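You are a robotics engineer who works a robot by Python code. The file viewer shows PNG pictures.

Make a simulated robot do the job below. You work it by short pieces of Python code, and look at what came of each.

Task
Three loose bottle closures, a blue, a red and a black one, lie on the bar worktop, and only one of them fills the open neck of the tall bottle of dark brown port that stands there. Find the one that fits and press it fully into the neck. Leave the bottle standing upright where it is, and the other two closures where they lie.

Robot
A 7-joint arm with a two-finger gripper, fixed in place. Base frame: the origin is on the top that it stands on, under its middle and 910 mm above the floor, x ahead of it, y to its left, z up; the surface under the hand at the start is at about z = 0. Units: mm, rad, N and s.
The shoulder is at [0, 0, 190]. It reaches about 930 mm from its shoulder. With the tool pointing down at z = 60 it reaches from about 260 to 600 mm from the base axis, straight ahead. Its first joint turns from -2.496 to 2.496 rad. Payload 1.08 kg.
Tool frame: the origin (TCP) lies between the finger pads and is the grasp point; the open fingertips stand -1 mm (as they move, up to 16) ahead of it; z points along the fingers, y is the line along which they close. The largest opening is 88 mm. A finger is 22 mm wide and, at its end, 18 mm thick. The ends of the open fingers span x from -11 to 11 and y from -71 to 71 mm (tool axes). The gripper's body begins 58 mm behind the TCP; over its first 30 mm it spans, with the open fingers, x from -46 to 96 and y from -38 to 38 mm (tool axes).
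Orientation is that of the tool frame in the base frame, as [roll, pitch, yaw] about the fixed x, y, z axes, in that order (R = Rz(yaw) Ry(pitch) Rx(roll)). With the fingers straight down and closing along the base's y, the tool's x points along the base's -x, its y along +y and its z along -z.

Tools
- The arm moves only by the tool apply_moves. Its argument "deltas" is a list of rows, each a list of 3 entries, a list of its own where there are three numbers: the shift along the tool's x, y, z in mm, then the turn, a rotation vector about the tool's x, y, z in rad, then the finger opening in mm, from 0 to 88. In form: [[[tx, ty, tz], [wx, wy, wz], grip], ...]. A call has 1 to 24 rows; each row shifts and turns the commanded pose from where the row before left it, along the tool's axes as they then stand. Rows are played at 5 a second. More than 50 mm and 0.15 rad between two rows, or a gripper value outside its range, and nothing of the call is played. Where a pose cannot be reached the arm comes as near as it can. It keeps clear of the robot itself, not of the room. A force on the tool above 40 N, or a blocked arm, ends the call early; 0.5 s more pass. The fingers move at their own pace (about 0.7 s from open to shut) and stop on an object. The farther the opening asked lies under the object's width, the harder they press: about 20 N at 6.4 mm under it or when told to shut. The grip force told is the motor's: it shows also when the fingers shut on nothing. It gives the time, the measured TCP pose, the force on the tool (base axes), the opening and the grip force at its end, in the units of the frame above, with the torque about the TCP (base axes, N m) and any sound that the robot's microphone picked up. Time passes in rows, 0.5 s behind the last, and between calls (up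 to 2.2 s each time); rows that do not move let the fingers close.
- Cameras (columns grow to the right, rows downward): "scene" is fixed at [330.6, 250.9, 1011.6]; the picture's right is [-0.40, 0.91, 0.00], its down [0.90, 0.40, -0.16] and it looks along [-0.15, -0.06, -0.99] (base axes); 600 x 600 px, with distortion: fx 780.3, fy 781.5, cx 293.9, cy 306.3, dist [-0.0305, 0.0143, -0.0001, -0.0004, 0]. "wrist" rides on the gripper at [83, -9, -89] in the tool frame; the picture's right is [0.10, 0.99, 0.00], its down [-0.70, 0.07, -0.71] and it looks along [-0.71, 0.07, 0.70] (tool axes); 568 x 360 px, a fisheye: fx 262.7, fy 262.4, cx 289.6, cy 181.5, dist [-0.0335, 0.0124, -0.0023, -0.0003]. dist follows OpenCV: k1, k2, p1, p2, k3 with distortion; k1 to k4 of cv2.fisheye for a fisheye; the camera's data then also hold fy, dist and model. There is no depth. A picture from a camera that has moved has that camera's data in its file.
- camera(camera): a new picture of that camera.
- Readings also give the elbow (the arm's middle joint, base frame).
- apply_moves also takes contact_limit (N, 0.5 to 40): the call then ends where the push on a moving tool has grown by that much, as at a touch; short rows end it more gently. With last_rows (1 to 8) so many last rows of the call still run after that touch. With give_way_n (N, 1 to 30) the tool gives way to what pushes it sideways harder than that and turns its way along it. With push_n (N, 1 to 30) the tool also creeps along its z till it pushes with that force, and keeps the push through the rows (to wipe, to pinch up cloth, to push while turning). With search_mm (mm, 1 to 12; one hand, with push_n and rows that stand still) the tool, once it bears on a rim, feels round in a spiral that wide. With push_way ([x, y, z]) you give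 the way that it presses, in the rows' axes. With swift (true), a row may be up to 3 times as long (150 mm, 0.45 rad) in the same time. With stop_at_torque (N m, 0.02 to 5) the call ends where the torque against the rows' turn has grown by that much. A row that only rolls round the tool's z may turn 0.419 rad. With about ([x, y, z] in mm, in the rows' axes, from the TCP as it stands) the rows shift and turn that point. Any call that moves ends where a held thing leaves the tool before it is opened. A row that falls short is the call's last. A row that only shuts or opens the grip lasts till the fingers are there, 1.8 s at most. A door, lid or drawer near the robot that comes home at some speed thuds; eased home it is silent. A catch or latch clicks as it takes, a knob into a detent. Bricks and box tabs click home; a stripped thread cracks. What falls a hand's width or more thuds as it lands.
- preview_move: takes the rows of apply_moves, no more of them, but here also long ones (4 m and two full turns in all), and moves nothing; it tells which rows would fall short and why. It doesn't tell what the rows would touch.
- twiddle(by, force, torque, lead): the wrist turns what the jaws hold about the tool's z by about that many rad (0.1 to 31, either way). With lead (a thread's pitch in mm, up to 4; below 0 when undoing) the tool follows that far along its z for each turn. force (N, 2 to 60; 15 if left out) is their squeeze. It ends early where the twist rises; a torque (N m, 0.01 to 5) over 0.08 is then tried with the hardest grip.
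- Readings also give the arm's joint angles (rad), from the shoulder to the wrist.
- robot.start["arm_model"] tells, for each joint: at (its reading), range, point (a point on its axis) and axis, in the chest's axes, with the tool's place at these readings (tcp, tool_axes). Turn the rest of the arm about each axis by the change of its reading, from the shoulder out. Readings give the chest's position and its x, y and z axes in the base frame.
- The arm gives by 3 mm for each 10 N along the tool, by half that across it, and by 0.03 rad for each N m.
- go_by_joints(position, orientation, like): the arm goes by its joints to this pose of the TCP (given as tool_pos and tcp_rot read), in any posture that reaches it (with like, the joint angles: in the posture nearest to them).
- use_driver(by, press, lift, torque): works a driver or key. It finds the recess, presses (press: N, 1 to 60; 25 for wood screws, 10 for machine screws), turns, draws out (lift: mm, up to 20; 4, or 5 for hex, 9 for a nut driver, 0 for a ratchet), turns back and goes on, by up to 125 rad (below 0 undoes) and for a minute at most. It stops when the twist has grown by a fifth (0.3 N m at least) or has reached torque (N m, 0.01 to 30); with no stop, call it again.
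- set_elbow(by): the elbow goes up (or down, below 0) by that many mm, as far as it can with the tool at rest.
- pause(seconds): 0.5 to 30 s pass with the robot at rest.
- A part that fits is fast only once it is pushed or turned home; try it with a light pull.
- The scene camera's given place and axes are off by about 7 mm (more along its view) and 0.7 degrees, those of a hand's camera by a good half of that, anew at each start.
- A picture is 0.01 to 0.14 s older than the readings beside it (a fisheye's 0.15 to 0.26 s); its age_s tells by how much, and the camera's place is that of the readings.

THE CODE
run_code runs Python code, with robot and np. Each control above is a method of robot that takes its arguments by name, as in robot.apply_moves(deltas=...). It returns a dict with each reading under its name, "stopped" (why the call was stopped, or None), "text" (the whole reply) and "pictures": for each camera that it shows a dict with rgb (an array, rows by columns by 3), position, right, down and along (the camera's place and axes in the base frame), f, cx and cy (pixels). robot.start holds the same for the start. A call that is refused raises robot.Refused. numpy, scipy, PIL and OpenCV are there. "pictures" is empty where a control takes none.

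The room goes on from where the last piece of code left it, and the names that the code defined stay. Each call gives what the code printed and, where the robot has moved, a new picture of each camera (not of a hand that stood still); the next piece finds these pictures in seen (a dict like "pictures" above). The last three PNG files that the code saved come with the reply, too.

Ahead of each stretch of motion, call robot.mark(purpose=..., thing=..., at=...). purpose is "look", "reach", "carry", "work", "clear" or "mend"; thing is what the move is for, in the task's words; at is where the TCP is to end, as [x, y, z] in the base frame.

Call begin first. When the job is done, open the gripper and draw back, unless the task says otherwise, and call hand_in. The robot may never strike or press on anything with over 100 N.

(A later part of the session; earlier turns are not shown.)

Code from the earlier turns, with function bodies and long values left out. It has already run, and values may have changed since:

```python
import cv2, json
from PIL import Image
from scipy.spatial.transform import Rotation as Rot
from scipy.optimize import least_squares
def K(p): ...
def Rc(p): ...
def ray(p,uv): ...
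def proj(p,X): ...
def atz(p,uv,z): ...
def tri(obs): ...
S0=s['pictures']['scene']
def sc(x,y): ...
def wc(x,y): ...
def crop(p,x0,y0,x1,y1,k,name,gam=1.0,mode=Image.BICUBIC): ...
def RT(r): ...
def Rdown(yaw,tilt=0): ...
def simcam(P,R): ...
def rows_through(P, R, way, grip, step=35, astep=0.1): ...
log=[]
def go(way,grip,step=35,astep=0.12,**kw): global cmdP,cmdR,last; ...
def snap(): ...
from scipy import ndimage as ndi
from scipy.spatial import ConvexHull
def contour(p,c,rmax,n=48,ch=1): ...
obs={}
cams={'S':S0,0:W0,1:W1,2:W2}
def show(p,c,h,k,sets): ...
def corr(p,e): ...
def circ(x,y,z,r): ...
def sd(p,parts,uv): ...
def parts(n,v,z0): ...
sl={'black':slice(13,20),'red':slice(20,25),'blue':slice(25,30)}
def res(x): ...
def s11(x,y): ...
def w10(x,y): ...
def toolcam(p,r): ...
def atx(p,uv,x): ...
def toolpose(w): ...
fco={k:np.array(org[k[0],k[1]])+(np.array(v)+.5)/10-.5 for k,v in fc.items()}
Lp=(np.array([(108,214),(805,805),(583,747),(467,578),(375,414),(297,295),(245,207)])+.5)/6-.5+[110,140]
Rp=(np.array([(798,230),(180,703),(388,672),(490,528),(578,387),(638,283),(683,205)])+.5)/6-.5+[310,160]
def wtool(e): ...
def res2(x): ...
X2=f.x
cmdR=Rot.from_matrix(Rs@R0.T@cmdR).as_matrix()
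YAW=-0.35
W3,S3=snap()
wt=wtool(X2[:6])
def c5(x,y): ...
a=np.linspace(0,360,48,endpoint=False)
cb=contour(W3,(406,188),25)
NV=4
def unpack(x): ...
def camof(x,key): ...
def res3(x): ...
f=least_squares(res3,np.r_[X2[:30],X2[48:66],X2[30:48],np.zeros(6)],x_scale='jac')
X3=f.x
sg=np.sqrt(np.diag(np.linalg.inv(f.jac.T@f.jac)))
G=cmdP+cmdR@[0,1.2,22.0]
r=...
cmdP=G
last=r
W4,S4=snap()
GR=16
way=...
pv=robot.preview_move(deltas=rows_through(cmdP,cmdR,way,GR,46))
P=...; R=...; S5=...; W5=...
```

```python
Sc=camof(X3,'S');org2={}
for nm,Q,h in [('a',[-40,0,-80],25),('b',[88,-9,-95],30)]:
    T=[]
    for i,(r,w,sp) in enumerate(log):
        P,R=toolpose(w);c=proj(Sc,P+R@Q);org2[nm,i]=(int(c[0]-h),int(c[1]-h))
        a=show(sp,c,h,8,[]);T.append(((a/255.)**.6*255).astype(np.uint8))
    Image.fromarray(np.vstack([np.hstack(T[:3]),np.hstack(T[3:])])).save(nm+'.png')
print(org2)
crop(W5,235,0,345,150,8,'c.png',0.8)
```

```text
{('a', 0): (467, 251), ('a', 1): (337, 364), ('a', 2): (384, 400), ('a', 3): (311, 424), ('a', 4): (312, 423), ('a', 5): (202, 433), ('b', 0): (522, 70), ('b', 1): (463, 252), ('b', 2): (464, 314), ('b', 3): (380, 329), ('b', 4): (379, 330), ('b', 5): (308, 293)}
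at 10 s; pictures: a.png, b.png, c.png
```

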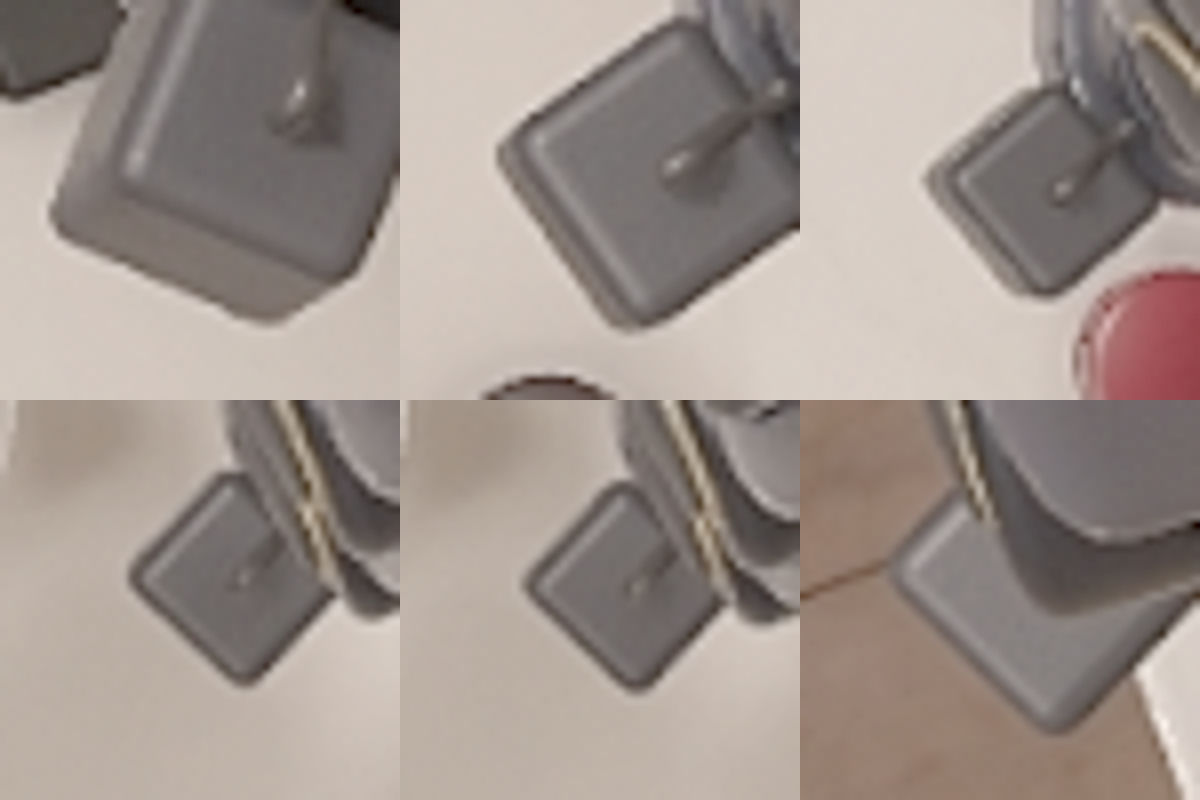

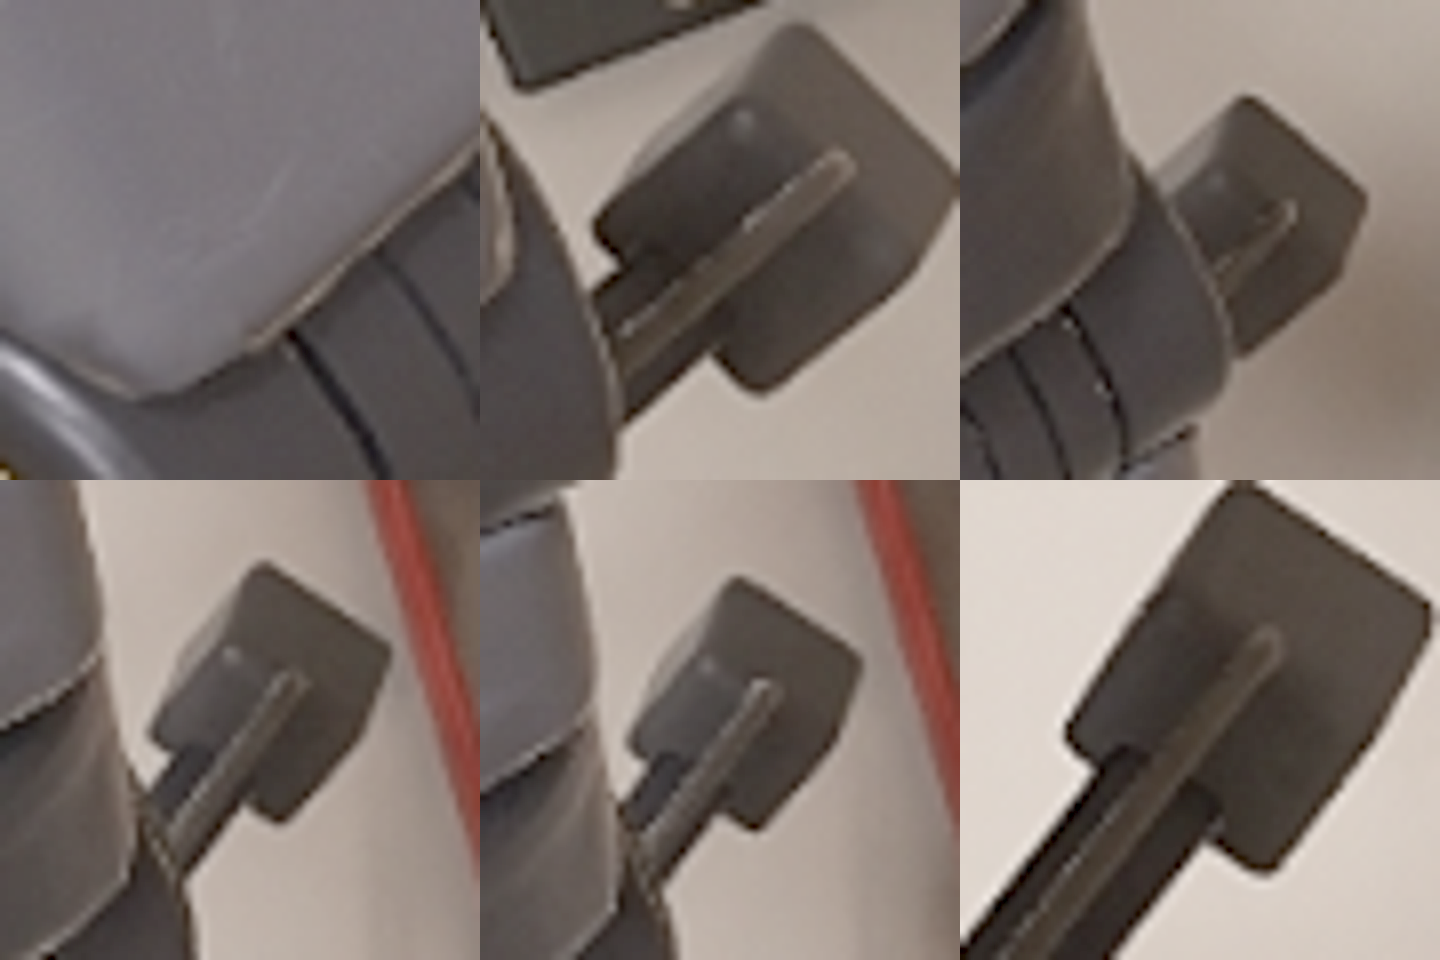

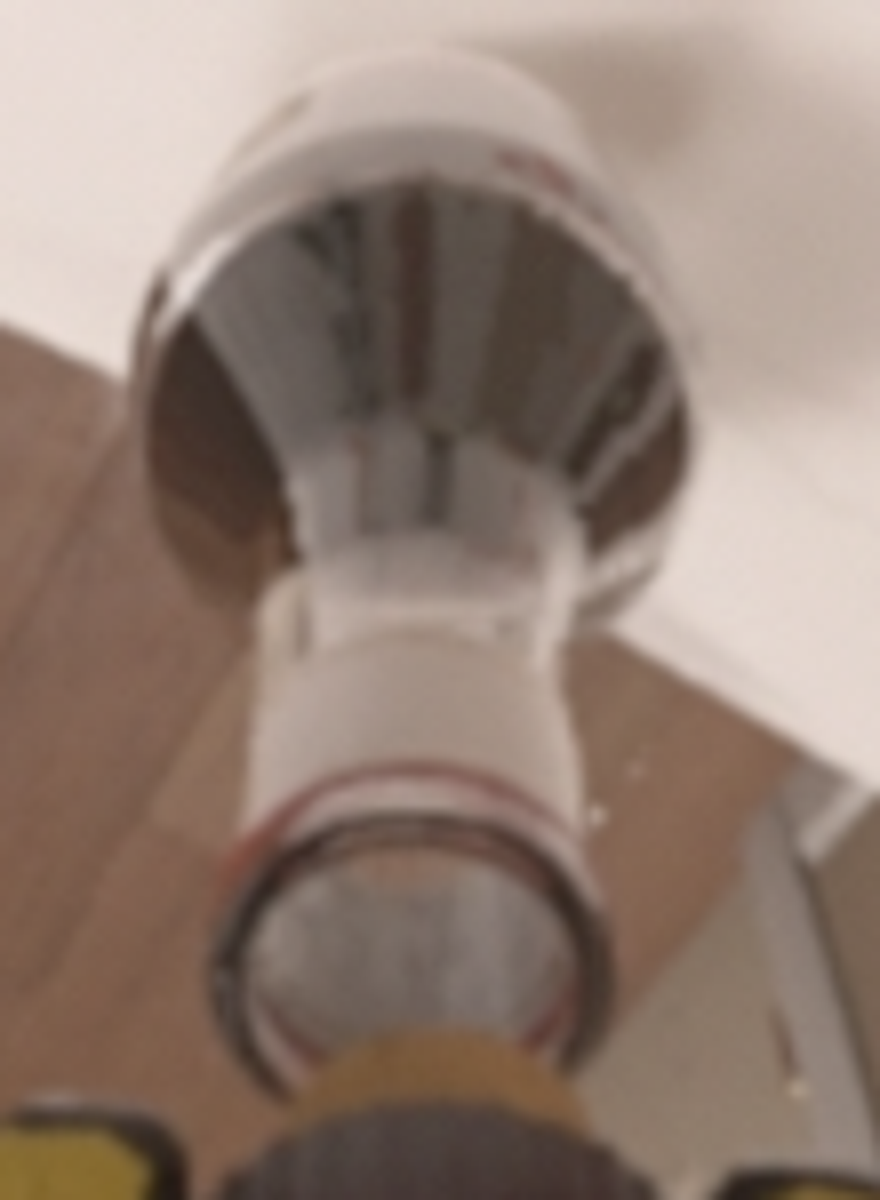

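```python
cams[4]=W4;cams[5]=W5;NV=6
a=np.linspace(0,360,48,endpoint=False)
obs[4,'red']=contour(W4,(466,102),37);obs[4,'blue']=contour(W4,(410,210),27)[(a<130)|(a>230)]
obs[5,'blue']=contour(W5,(388,32),13)
hb={('a',0):{1:(113,143),2:(143,178),3:(128,178),4:(123,183),5:(88,168)},('a',1):{1:(245,325),2:(250,296),3:(245,288),4:(237,294),5:(253,335)},
('b',0):{1:(315,18),2:(287,93),3:(262,78),4:(256,93),5:(280,-3)},('b',1):{1:(480,185),2:(409,197),3:(392,168),4:(384,178),5:(477,130)},
('b',2):{1:(110,228),3:(149,252),4:(149,260),5:(102,255)},('b',3):{1:(280,398),3:(282,347),4:(278,353),5:(305,398)}}
def c8(P): return (np.array(P)+.5)/8-.5+[235,0]
def b7(P): return (np.array(P)+.5)/7-.5+[220,60]
lip5=c8([(207,985),(213,1020),(240,1072),(275,1102),(216,940),(250,885),(300,840),(355,815),(410,808),(470,815),(530,842),(578,888),(606,940),(615,990),(605,1040),(580,1080)])
red5=c8([(262,838),(300,805),(350,778),(410,768),(470,778),(520,803),(560,838),(290,1050),(310,1066),(555,1035),(540,1052)])
lip1=np.array([w10(*q) for q in [(303,610),(320,660),(380,705),(470,727),(560,722),(625,695),(657,645)]])
red1=np.array([w10(*q) for q in [(330,520),(390,492),(470,484),(550,497),(620,535),(650,570),(380,645),(470,672),(560,668)]])
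lipS=np.array([s11(*q) for q in [(247,455),(303,318),(437,259),(572,320),(628,452),(435,645),(300,587)]])
def cd(p,C,uv):
    e=ConvexHull(proj(p,C)).equations;return (uv@e[:,:2].T+e[:,2]).max(1)
def res4(x):
    E=unpack(x);H=x[84:102].reshape(6,3);rl,rr,zr=x[102:105]
    o=[x[:6]/[2.3,2.3,3,.005,.005,.005],x[6:12]/[5,5,8,.01,.01,.01],[x[12]/1.5,x[19]-2],(E/[1.2,1.2,1.2,.003,.003,.003]).ravel()]
    for (key,n),uv in obs.items():
        d=sd(camof(x,key),parts(n,x[sl[n]],x[12]),uv)
        o.append(np.sign(d)*np.sqrt(2*(np.sqrt(1+(d/.5)**2)-1))*.7)
    hw=x[30];F=x[31:45].reshape(7,2);N=x[45:48]
    Sc=camof(x,'S');wt=wtool(x[:6]);TP=[toolpose(corr(cams[i],E[i])) for i in range(NV)]
    for (i,a,b),uv in fco.items():
        P,R=TP[i];o.append((proj(Sc,P+R@[b*hw,a*F[0,0],F[0,1]])-uv)/.3)
    o.append(((proj(wt,np.c_[np.full(7,hw),-F[:,0],F[:,1]])-Lp)/.5).ravel())
    o.append(((proj(wt,np.c_[np.full(7,hw),F[:,0],F[:,1]])-Rp)/.5).ravel())
    o.append([(hw-11)/.3])
    for j,(k,D) in enumerate(hb.items()):
        for i,q in D.items():
            P,R=TP[i];o.append((proj(Sc,P+R@H[j])-(np.array(org2[k[0],i])+(np.array(q)+.5)/8-.5))/.5)
    o.append((proj(Sc,N)-s11(438,454))/.4)
    L=circ(*N,rl);Rr=circ(N[0],N[1],N[2]-zr,rr)
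    o+=[cd(camof(x,5),L,lip5)/.6,cd(camof(x,1),L,lip1)/.8,cd(Sc,L,lipS)/.6,cd(camof(x,5),Rr,red5)/.8,cd(camof(x,1),Rr,red1)/.8]
    return np.concatenate(o)
f=least_squares(res4,np.r_[X3,np.zeros(12),-46,-10,-85,-46,10,-85,95,-20,-90,95,0,-90,70,-20,-90,70,0,-90,15,15,7],x_scale='jac');X4=f.x
C=np.linalg.inv(f.jac.T@f.jac);sg=np.sqrt(np.diag(C))
print(f.cost,'\nw',X4[:6],sg[:6],'\ns',X4[6:12],'z0',X4[12]);print(unpack(X4),'\nneck',X4[45:48],X4[102:],X4[13:20]);print(X4[84:102].reshape(6,3));print(f.fun[-108:].round(1))
def neckT(x):
    P,R=toolpose(corr(W5,unpack(x)[5]));return R.T@(x[45:48]-P)
J=np.array([(neckT(X4+1e-5*e)-neckT(X4))/1e-5 for e in np.eye(len(X4))]).T
print('neck in tool',neckT(X4),np.sqrt(np.diag(J@C@J.T)))
P,R=toolpose(corr(W5,unpack(X4)[5]));print(P,Rot.from_matrix(R).as_euler('xyz'))
P,R=toolpose(corr(W4,unpack(X4)[4]));print('foot at grasp',R.T@(np.r_[X4[13:15],X4[12]]-P))
# stopper in hand
wt=wtool(X4[:6]);rs,hs,rh,hh=X4[15:19]
stem=b7([(362,552),(385,520),(425,492),(490,478),(550,490),(595,520),(618,555)]);far=b7([(275,872),(320,915),(390,952),(480,968),(570,960),(640,932),(690,890)]);low=b7([(300,615),(350,575),(420,552),(490,544),(560,554),(630,585),(680,625)])
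def stp(v):
    Rv=Rot.from_rotvec([v[3],v[4],0]).as_matrix()
    return [(Q*[1,1,-1])@Rv.T+v[:3] for Q in parts('black',np.r_[0,0,X4[15:20]],0)]
def rs_(v):
    A,B=stp(v);return np.r_[cd(wt,A,stem)/.5,cd(wt,B,far)/.5,cd(wt,B,low)/.7,v[3]/.02,v[4]/.02,(v[2]-26)/.7]
g=least_squares(rs_,[0,0,26,0,0]);V=g.x;print('stopper',V,g.fun.round(1))
c5_=camof(X4,5);N=X4[45:48]
Image.fromarray(show(W5,(290,140),65,8,[(proj(c5_,circ(*N,X4[102])),(0,255,0)),(proj(c5_,circ(*(N-[0,0,X4[104]]),X4[103])),(0,255,255))]+[(proj(wt,Q),(255,255,0)) for Q in stp(V)])).save('a.png')
```

```text
151.72934369802832 
w [ 0.473 -0.956 -2.61  -0.    -0.002 -0.002] [0.166 1.023 1.107 0.002 0.001 0.001] 
s [ 9.654 11.712  3.51  -0.005  0.005  0.003] z0 0.31108637202858963
[[-0.537  0.425 -0.395 -0.003  0.001  0.001]
 [ 0.148  0.386  0.015  0.002  0.002 -0.   ]
 [ 0.328  0.756 -0.29   0.001 -0.003 -0.003]
 [-1.113 -0.847 -0.239  0.001 -0.002 -0.   ]
 [-0.683 -0.569  1.313 -0.001 -0.002  0.001]
 [ 1.074 -0.453 -0.689 -0.001  0.006  0.004]] 
neck [337.193 245.406 292.846] [15.532 15.069  6.936] [298.92  335.86   10.835  17.454  16.481  25.053   2.   ]
[[ -45.215  -10.968  -95.282]
 [ -45.145   10.075  -99.502]
 [ 104.37   -23.141 -103.727]
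 [ 108.067   -1.631 -102.299]
 [  75.641  -18.307 -105.947]
 [  78.672    3.768 -106.702]]
[-1.  -0.7  0.  -0.6  0.7 -0.4  0.6  0.5  0.3  0.8 -0.  -0.2 -0.1  0.5  0.1 -0.6 -0.  -0.6  0.   0.6  0.2  0.2  0.1 -0.7 -0.4  0.2 -0.1  0.1  0.   0.1 -0.2
 -0.5 -0.1 -0.2 -0.  -0.1 -0.   0.6  0.4  0.2  0.1 -0.5 -0.3  0.1 -0.8  0.6  0.7  0.1 -0.1 -0.2  0.1  0.  -0.3  0.6  0.3 -0.2 -0.9 -0.7  0.7  0.6  0.5 -0.2
 -0.  -0.8 -0.2  0.4  0.3  0.3 -0.3 -1.1 -1.  -0.2  0.4  0.5 -0.1 -0.5 -0.3 -0.4 -0.6 -0.4  1.  -0.3 -0.4  0.3  0.1  0.8  0.5  0.1 -0.1 -0.   0.7  0.8  0.4
 -0.3 -0.7 -0.8 -0.4 -0.7 -0.2  0.3 -0.3 -0.2  0.   0.   0.6  0.8  0.9  0.7]
neck in tool [-0.19  -2.111 46.317] [0.388 0.147 1.507]
[337.501 246.988 339.183] [3.13  0.001 2.794]
foot at grasp [ 0.084 -0.085 24.938]
stopper [ 0.397 -0.044 25.261 -0.008  0.009] [-0.3  0.2  0.6  0.5  0.5  0.2 -0.8 -0.4 -0.4  0.2  0.1  0.8  0.9  0.2  0.1  0.5 -0.   0.1 -0.1 -0.6 -0.4 -0.4  0.4 -1.1]
at 10 s; pictures: a.png
```

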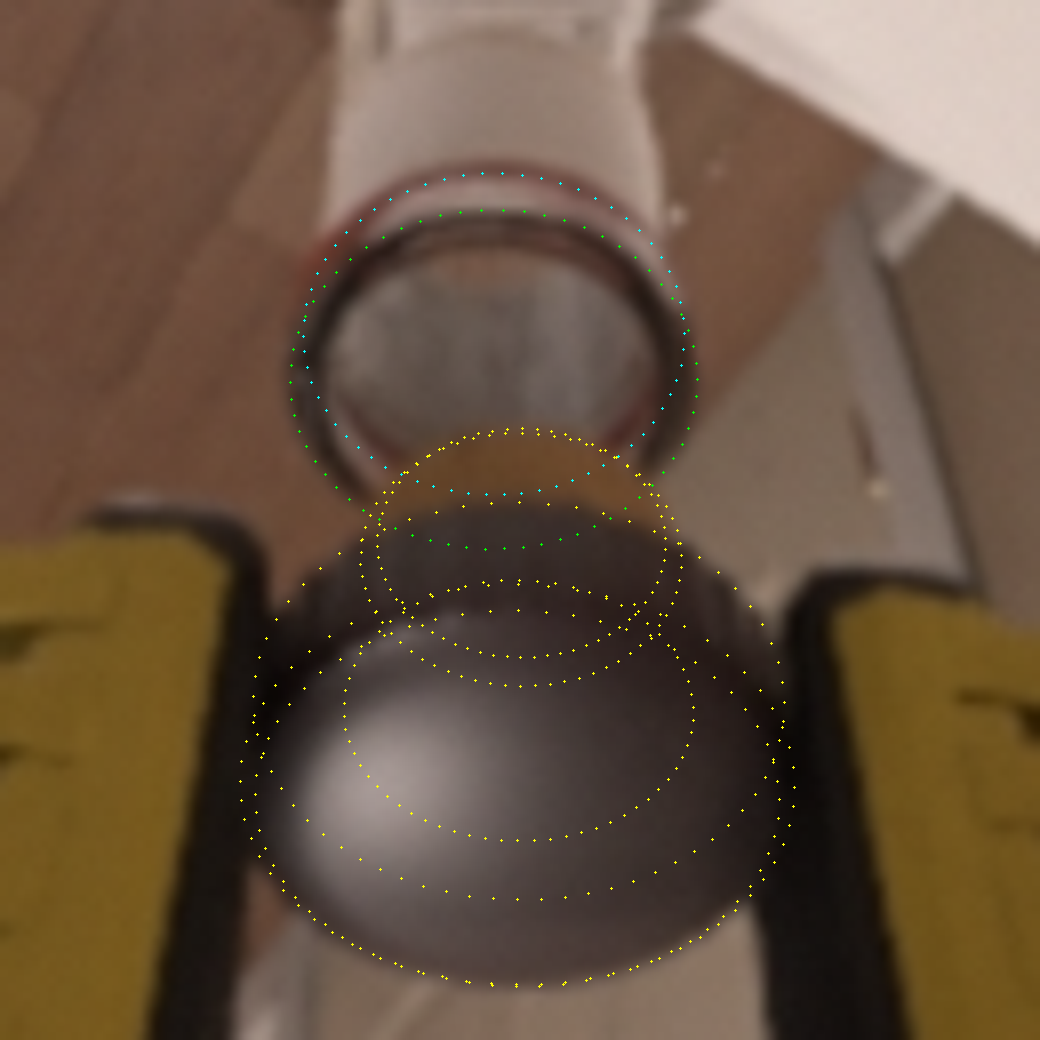

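```python
def rel(rows,**kw):
    global cmdP,cmdR,last
    r=robot.apply_moves(deltas=rows,**kw)
    for t,w,_ in rows: cmdP=cmdP+cmdR@np.array(t,float);cmdR=cmdR@Rot.from_rotvec(w).as_matrix()
    last=r;print(r['text']);return r
robot.mark(purpose='carry',thing='black closure',at=(cmdP+cmdR@[-.6,-1.9,15.5]).round(1).tolist())
rel([[[-.5,-1.6,9],[.006,0,0],GR],[[-.1,-.3,5],[0,0,0],GR],[[0,0,1.5],[0,0,0],GR]])
W6,S6=snap();P,R=toolpose(W6);print(P,Rot.from_matrix(R).as_euler('xyz'))
def over(W,name):
    c=corr(W,X4[:6]+unpack(X4)[5]);P,R=toolpose(corr(W,unpack(X4)[5]));print('neck in tool (pred)',R.T@(N-P))
    Image.fromarray(show(W,(290,150),65,8,[(proj(c,circ(*N,X4[102])),(0,255,0)),(proj(c,circ(*(N-[0,0,X4[104]]),X4[103])),(0,255,255))]+[(proj(wt,Q),(255,255,0)) for Q in stp(V)])).save(name)
over(W6,'a.png');crop(W6,235,20,345,170,8,'b.png',0.7)
```

```text
time: 10.3
tool_pos: [336.4, 244.1, 322.8]
tcp_rot: [-3.132, 0.001, 2.792]
contact_force: [0.0, 0.0, -0.7]
moment: [0.01, -0.03, -0.02]
grip_width: 24.1
grasp_force: 21.6
joint angles: [-0.705, 0.147, 0.063, 0.337, -0.12, 0.454, 1.026]
elbow: [201.7, 136.4, 610.2]
joints allow a turn about the tool's z of: [2.269, -4.189]
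chest position: [-0.5, 0.2, 276.0]
chest axes: [[1.0, 0.0, 0.0], [0.0, 1.0, 0.0], [0.0, 0.0, 1.0]]
[336.273 244.13  323.165] [-3.13  -0.     2.793]
neck in tool (pred) [-1.309 -0.128 30.579]
at 10 s; pictures: scene, wrist, a.png, b.png
```

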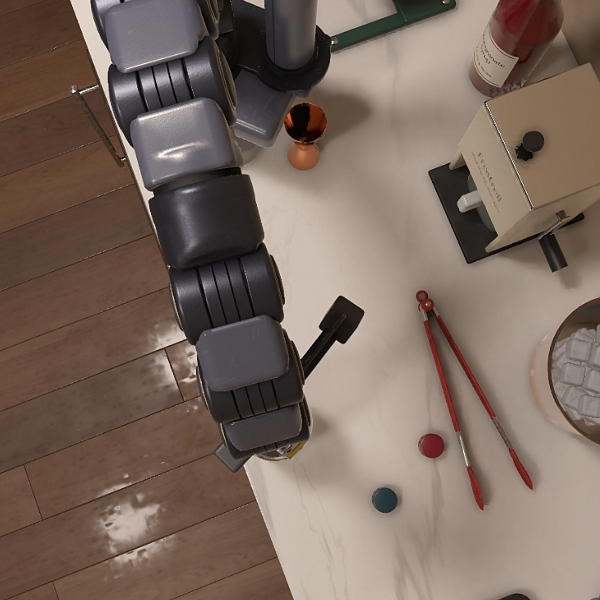

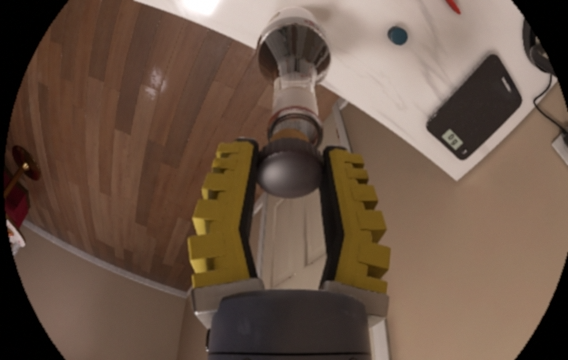

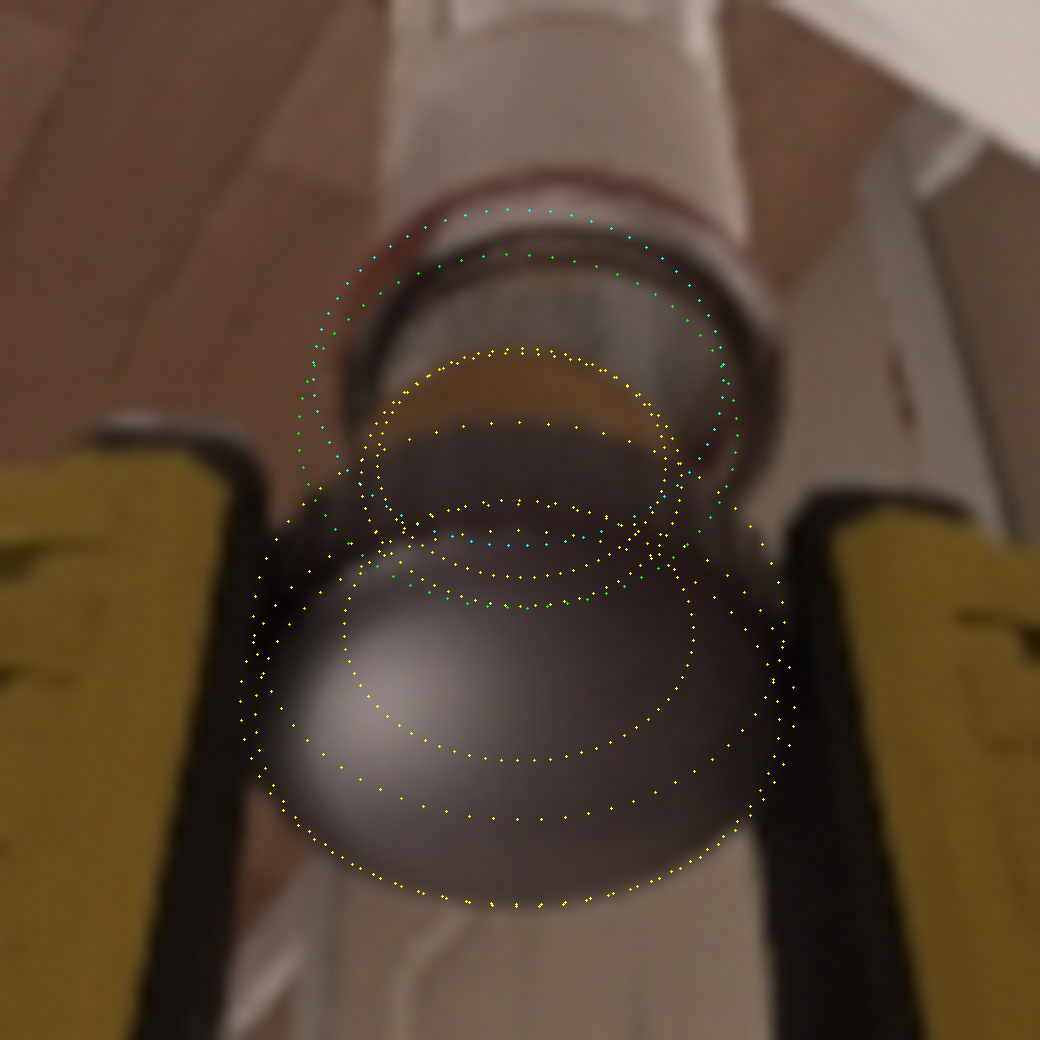

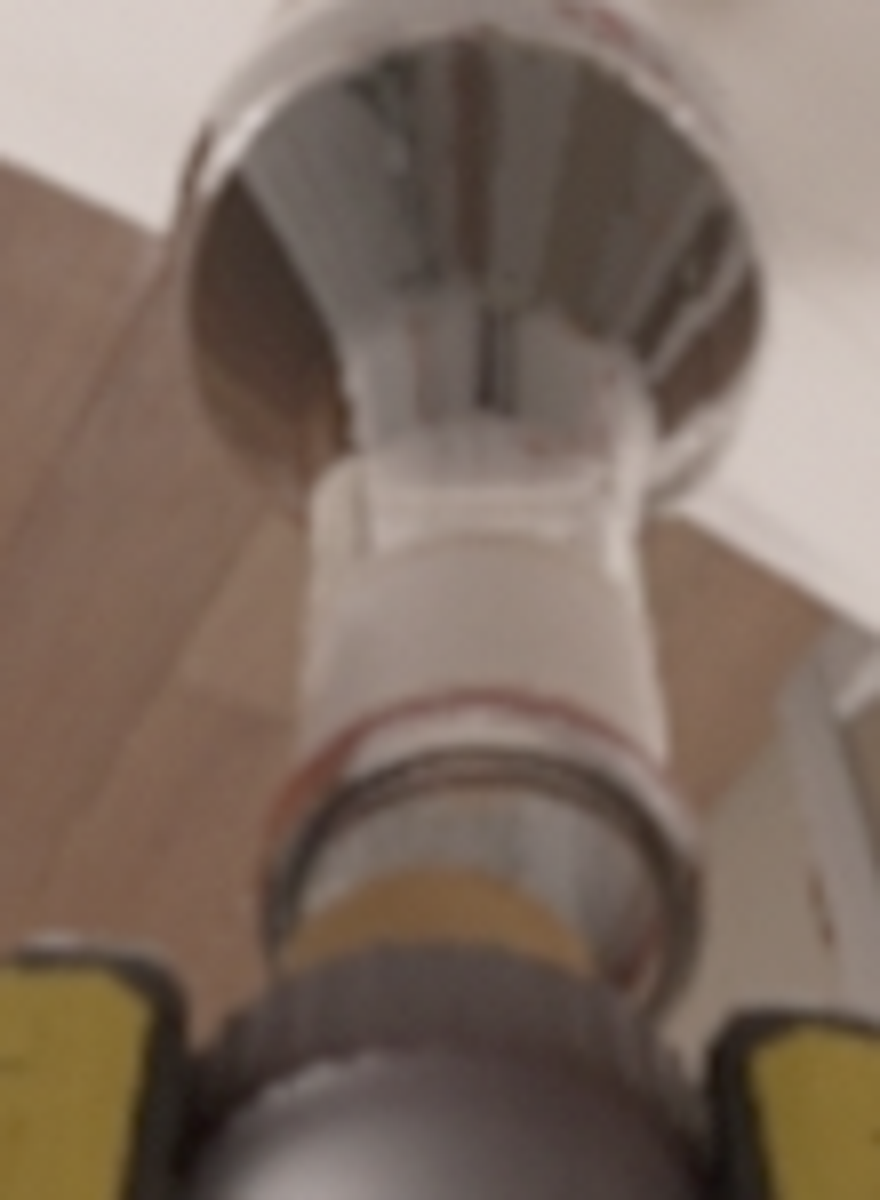

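```python
def track(A,B,uv,guess,h=7,sr=8,k=8):
    def up(p,c,h):
        g=cv2.cvtColor(p['rgb'],cv2.COLOR_RGB2GRAY).astype(np.float32);t=np.arange(-h*k,h*k+1)/k
        return ndi.map_coordinates(g,np.meshgrid(c[1]+t,c[0]+t,indexing='ij'),order=3,mode='nearest').astype(np.float32)
    m=cv2.matchTemplate(up(B,guess,h+sr),up(A,uv,h),cv2.TM_CCOEFF_NORMED);_,mx,_,l=cv2.minMaxLoc(m)
    return np.array(guess)+np.array(l)/k-sr,mx
Sc=camof(X4,'S');H=X4[84:102].reshape(6,3);E5=unpack(X4)[5];P5,R5=toolpose(corr(W5,E5));c5_=camof(X4,5)
feat=[((388,32),8),((451,174),0),((445,131),12),((419,120),8),((485,50),8),((513,95),8),((455,152),8),((496,78),12)]
FX=np.array([atz(c5_,u,z) for u,z in feat])
def locate(W,S,lip,red,verbose=True):
    P,R=toolpose(W);c=corr(W,X4[:6])
    so=[track(S5,S,proj(Sc,P5+R5@h),proj(Sc,P+R@h),h=5) for h in H]
    wo=[track(W5,W,u,proj(c,x)) for (u,_),x in zip(feat,FX)]
    def rr(e):
        P,R=toolpose(corr(W,e));c=corr(W,X4[:6]+e)
        o=[e/[2,2,2,.006,.006,.006]]
        o+=[(proj(Sc,P+R@h)-u)/.35*(m>.85) for h,(u,m) in zip(H,so)]
        o+=[(proj(c,x)-u)/.4*(m>.85) for x,(u,m) in zip(FX,wo)]
        if lip is not None:o.append(cd(c,circ(*N,X4[102]),lip)/.6)
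        if red is not None:o.append(cd(c,circ(*(N-[0,0,X4[104]]),X4[103]),red)/.8)
        return np.concatenate(o)
    g=least_squares(rr,np.zeros(6),x_scale='jac');P,R=toolpose(corr(W,g.x))
    if verbose: print(g.x,g.fun.round(1),[round(m,2) for _,m in so+wo])
    print('tool',P,Rot.from_matrix(R).as_euler('xyz'),'neck in tool',R.T@(N-P),'down in tool',R.T@[0,0,-1]);return g.x
def d8(P): return (np.array(P)+.5)/8-.5+[235,20]
lip6=d8([(258,925),(266,875),(300,815),(350,775),(410,750),(475,742),(540,750),(605,778),(660,822),(692,875),(703,930),(692,985),(670,1020)])
red6=d8([(310,775),(355,730),(410,705),(475,696),(540,704),(600,728),(650,765)])
e6=locate(W6,S6,lip6,red6);locate(W6,S6,None,None,False)
for r,_,_ in log: print(r['joint angles'])
```

```text
[-0.628  1.583 -1.029 -0.003 -0.     0.   ] [-0.3  0.8 -0.5 -0.5 -0.   0.  -0.  -0.  -1.7  0.4 -0.4 -1.2 -0.6 -1.  -0.9 -0.6 -0.7 -0.1  0.2  0.4  1.  -0.2  0.6 -0.3  0.7 -1.   1.2  0.6  0.9  0.9  0.6
 -0.2  0.6 -0.1 -0.1 -0.2  0.1  0.1  0.2  0.2  0.1 -0.1  0.4  1.   1.8  2.3  2.1 -0.6  0.3  0.5  0.5  0.6  0.8  1.5] [0.83, 0.98, 1.0, 1.0, 0.99, 1.0, 0.99, 1.0, 1.0, 1.0, 1.0, 1.0, 1.0, 0.99]
tool [336.763 243.349 325.279] [-3.13   0.003  2.793] neck in tool [ 0.385  2.451 32.407] down in tool [0.003 0.011 1.   ]
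tool [336.742 243.827 323.653] [-3.133  0.003  2.793] neck in tool [ 0.209  1.91  30.791] down in tool [0.003 0.009 1.   ]
[-1.133, 0.096, -0.026, 0.311, 0.051, 0.538, 1.148]
[-0.88, 0.14, -0.023, 0.344, 0.044, 0.447, 1.44]
[-0.93, 0.354, -0.089, 0.34, 0.124, 0.239, 1.464]
[-0.827, 0.346, -0.014, 0.379, 0.031, 0.195, 1.175]
[-0.826, 0.367, -0.019, 0.372, 0.037, 0.183, 1.178]
[-0.712, 0.143, 0.066, 0.325, -0.119, 0.469, 1.025]
[-0.705, 0.147, 0.063, 0.337, -0.12, 0.454, 1.026]
at 10 s; pictures: none, as the robot has not moved
```

```python
robot.mark(purpose='carry',thing='black closure',at=(cmdP+cmdR@[0,1.7,4.5]).round(1).tolist())
rel([[[0,.8,2],[-.002,0,0],GR],[[0,.6,1.5],[-.002,0,0],GR],[[0,.3,1],[0,0,0],GR]],contact_limit=4)
W7,S7=snap();P,R=toolpose(W7);print(P,Rot.from_matrix(R).as_euler('xyz'),cmdP)
e7=locate(W7,S7,None,None)
def over(W,e,name):
    c=corr(W,X4[:6]+e)
    Image.fromarray(show(W,(290,150),65,8,[(proj(c,circ(*N,X4[102])),(0,255,0)),(proj(c,circ(*(N-[0,0,X4[104]]),X4[103])),(0,255,255))]+[(proj(wt,Q),(255,255,0)) for Q in stp(V)])).save(name)
over(W7,e7,'a.png');crop(W7,235,50,345,170,8,'b.png',0.7)
```

```text
time: 11.2
tool_pos: [338.2, 246.6, 317.7]
tcp_rot: [-3.134, 0.001, 2.792]
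contact_force: [-0.3, 0.7, -0.7]
moment: [-0.03, -0.02, 0.02]
grip_width: 24.1
grasp_force: 21.4
joint angles: [-0.705, 0.15, 0.063, 0.339, -0.12, 0.449, 1.026]
elbow: [199.9, 136.8, 603.6]
joints allow a turn about the tool's z of: [2.269, -4.189]
chest position: [-0.5, 0.2, 276.0]
chest axes: [[1.0, 0.0, 0.0], [0.0, 1.0, 0.0], [0.0, 0.0, 1.0]]
[338.33  245.416 317.405] [-3.131 -0.001  2.793] [337.475 245.751 318.994]
[-0.478  0.117 -0.903 -0.005  0.001  0.003] [-0.2  0.1 -0.5 -0.8  0.2  0.5 -0.   0.  -0.1 -0.2  0.1 -0.2 -0.2 -0.   0.   0.1  0.   0.5 -1.1  0.5  0.3 -0.2  0.1  0.  -0.2 -0.8  0.6  0.5  0.1  0.5  0.1
 -0.4  0.1  0.3] [0.8, 0.98, 0.99, 1.0, 0.99, 1.0, 0.98, 1.0, 0.99, 1.0, 1.0, 1.0, 1.0, 0.99]
tool [338.13  245.157 318.532] [-3.134  0.003  2.792] neck in tool [ 1.049  0.102 25.683] down in tool [0.003 0.007 1.   ]
at 11 s; pictures: scene, wrist, a.png, b.png
```

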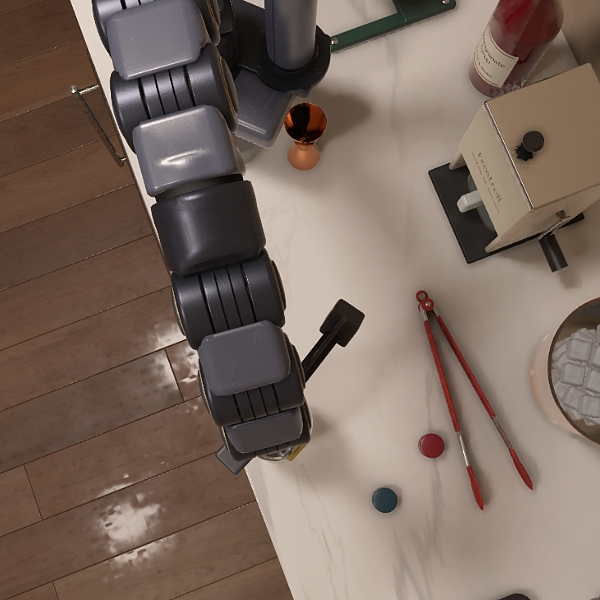

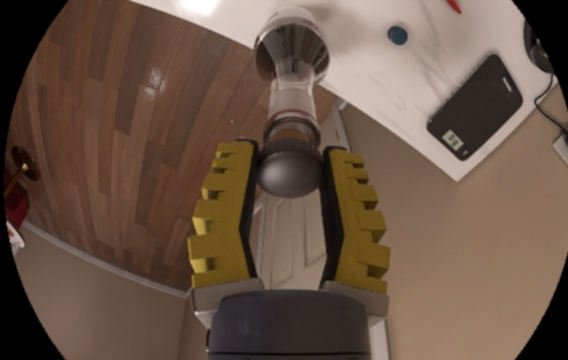

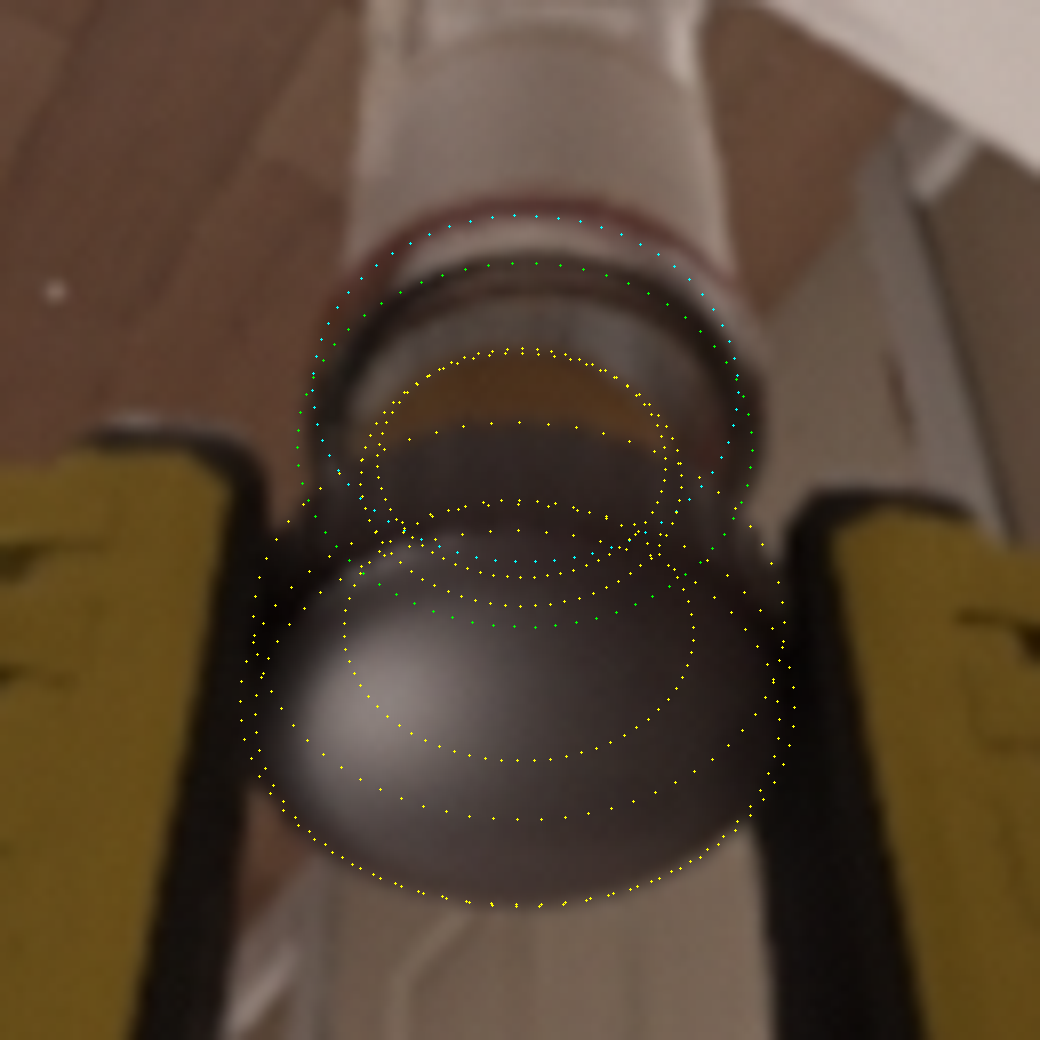

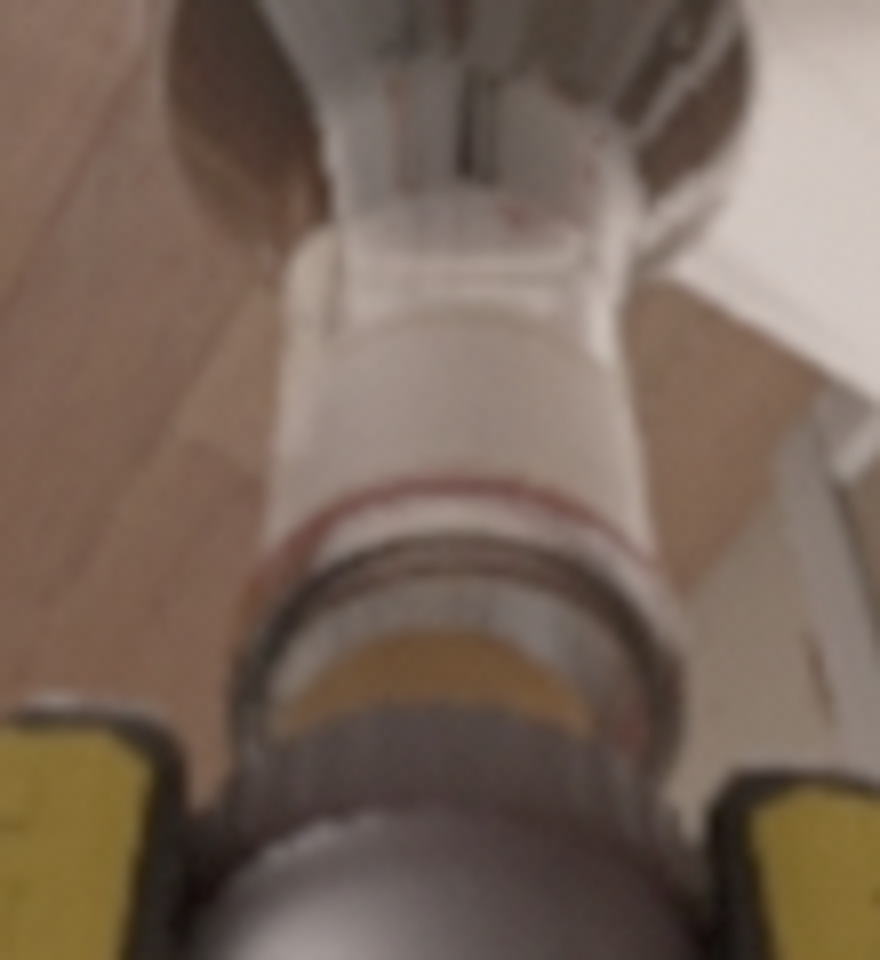

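```python
robot.mark(purpose='work',thing='black closure',at=[337.2,245.8,300])
r=rel([[[.8,.7,1.5],[0,0,0],GR],[[.1,.1,2],[0,0,0],GR]]+[[[0,0,2],[0,0,0],GR]]*7,contact_limit=6)
print(r['stopped'])
W8,S8=snap();P,R=toolpose(W8);print(P,Rot.from_matrix(R).as_euler('xyz'),cmdP)
e8=locate(W8,S8,None,None)
over(W8,e8,'a.png');crop(W8,235,80,345,205,8,'b.png',0.7)
```

```text
time: 13.8
tool_pos: [338.1, 247.4, 303.5]
tcp_rot: [-3.138, 0.003, 2.793]
contact_force: [-0.2, 0.5, 1.5]
moment: [0.02, -0.01, -0.01]
grip_width: 24.1
grasp_force: 21.8
joint angles: [-0.702, 0.152, 0.061, 0.351, -0.117, 0.428, 1.03]
elbow: [205.3, 143.1, 600.4]
joints allow a turn about the tool's z of: [2.269, -4.189]
chest position: [-0.5, 0.2, 276.0]
chest axes: [[1.0, 0.0, 0.0], [0.0, 1.0, 0.0], [0.0, 0.0, 1.0]]
stopped in row 9: the force on the tool changed by as much as was asked; the commanded pose now lies on the row's line, as far along as the tool got
stopped in row 9: the force on the tool changed by as much as was asked; the commanded pose now lies on the row's line, as far along as the tool got
[337.261 246.492 306.504] [-3.136  0.003  2.794] [336.892 246.778 301.493]
[ 0.13  -0.973  1.665 -0.003 -0.     0.002] [ 0.1 -0.5  0.8 -0.4 -0.1  0.4 -0.  -0.  -0.1 -0.2  0.1 -0.1 -0.2  0.2  0.1  0.2  0.2  0.5  0.8  2.4  0.4 -0.2 -0.2 -0.6 -0.3 -1.5  0.3  0.3 -0.3  0.9 -0.2
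 -0.9 -0.3 -0.1] [0.68, 0.97, 1.0, 1.0, 0.99, 1.0, 0.94, 1.0, 0.99, 1.0, 1.0, 1.0, 1.0, 0.98]
tool [337.997 246.402 304.867] [-3.138  0.006  2.792] neck in tool [ 0.48  -1.164 12.023] down in tool [0.006 0.004 1.   ]
at 14 s; pictures: scene, wrist, a.png, b.png
```

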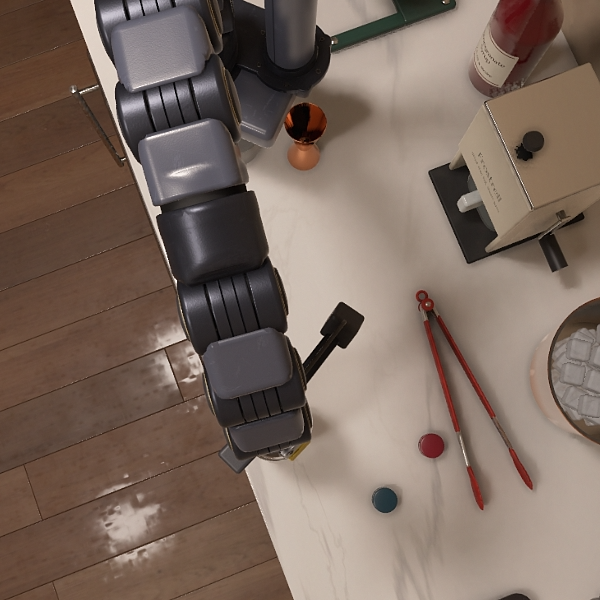

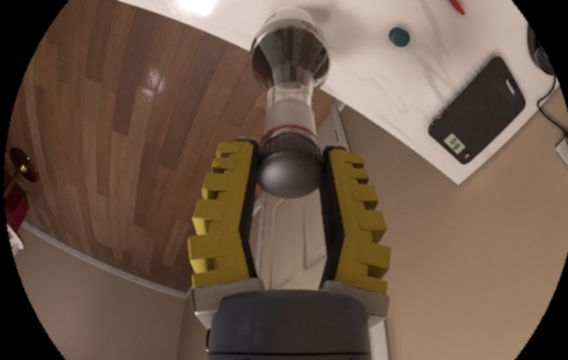

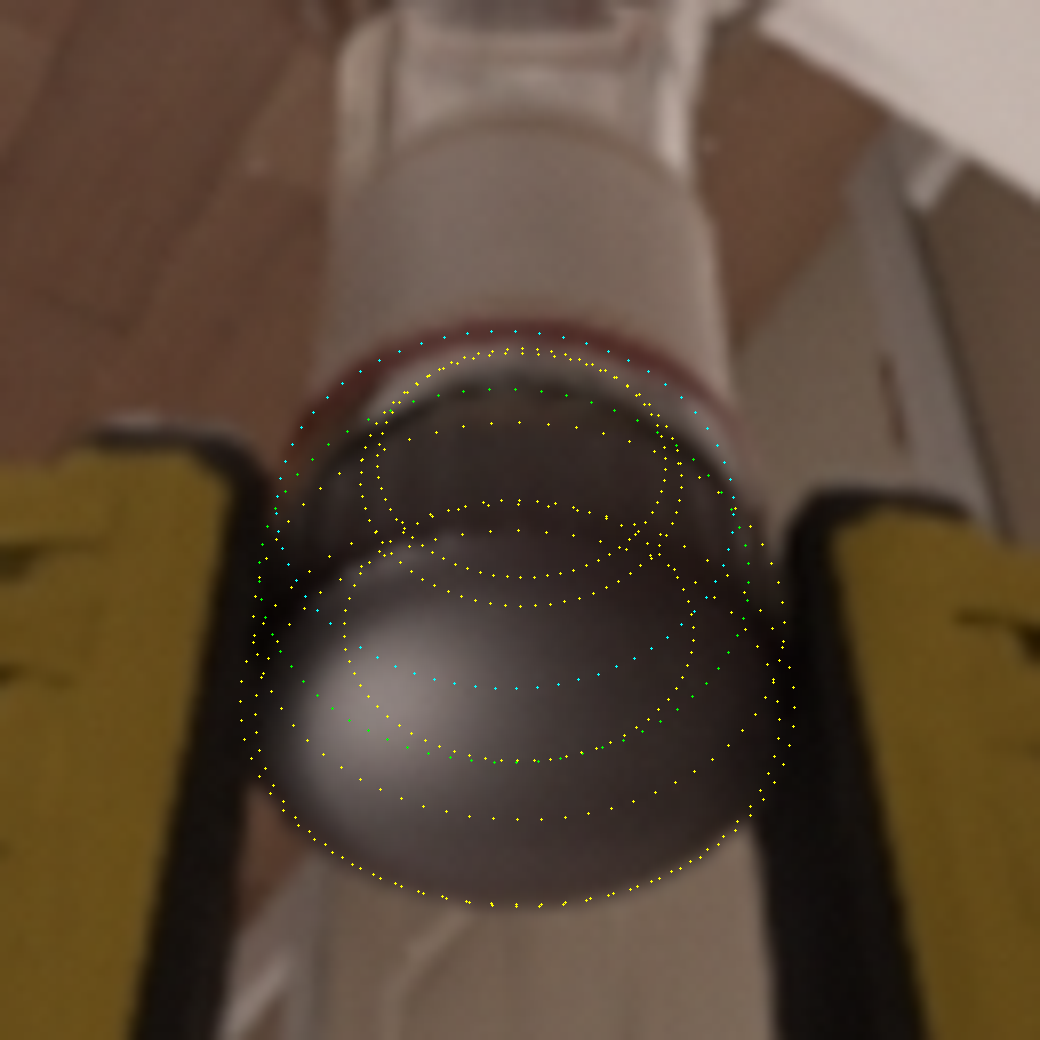

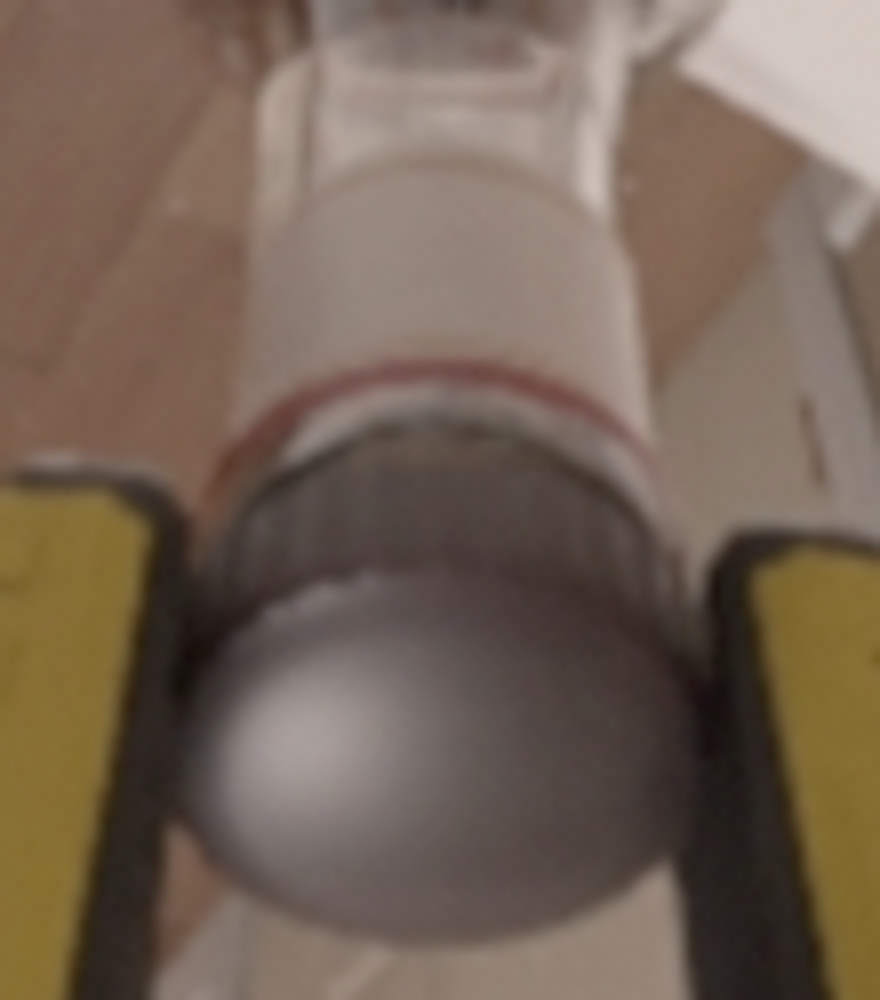

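```python
cmdP=np.array([337.,246.8,304.])
robot.mark(purpose='work',thing='black closure',at=[337.2,246,300])
r=rel([[[0,-.05,1.5],[0,0,0],GR]]*7+[[[0,0,0],[0,0,0],GR]]*2,contact_limit=30)
W9,S9=snap();P,R=toolpose(W9);print(P,Rot.from_matrix(R).as_euler('xyz'),cmdP)
e9=locate(W9,S9,None,None)
over(W9,e9,'a.png');crop(W9,235,80,345,205,8,'b.png',0.7)
```

```text
time: 15.7
tool_pos: [337.7, 246.3, 301.6]
tcp_rot: [3.138, 0.003, 2.793]
contact_force: [-1.5, 0.4, 18.0]
mean force: [-2.09, 1.32, 17.39]
moment: [-0.02, 0.0, 0.0]
grip_width: 27.5
grasp_force: 21.7
joint angles: [-0.7, 0.152, 0.059, 0.354, -0.115, 0.421, 1.031]
elbow: [205.8, 137.5, 596.1]
joints allow a turn about the tool's z of: [2.269, -4.189]
chest position: [-0.6, 0.2, 276.0]
chest axes: [[1.0, 0.0, 0.0002], [0.0, 1.0, 0.0001], [-0.0002, -0.0001, 1.0]]
heard: snap
[336.08  246.059 301.337] [3.14  0.005 2.791] [336.873 246.451 293.501]
[ 0.804  1.135  0.795 -0.003  0.    -0.001] [ 0.4  0.6  0.4 -0.5  0.  -0.1 -0.   0.  -0.2 -0.5  0.1  0.1 -0.2  0.1  0.2  0.2 -0.1  0.2 -1.3  0.6  0.4 -0.1 -0.2 -0.6  0.2 -0.8  1.   0.9 -0.2  1.1  0.1
 -0.6 -0.2 -0.1] [0.83, 0.98, 1.0, 0.99, 1.0, 1.0, 0.93, 1.0, 0.99, 1.0, 1.0, 1.0, 1.0, 0.98]
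tool [337.84  246.456 301.827] [3.14  0.008 2.791] neck in tool [ 0.319 -1.219  8.977] down in tool [ 0.008 -0.001  1.   ]
at 16 s; pictures: scene, wrist, a.png, b.png
```

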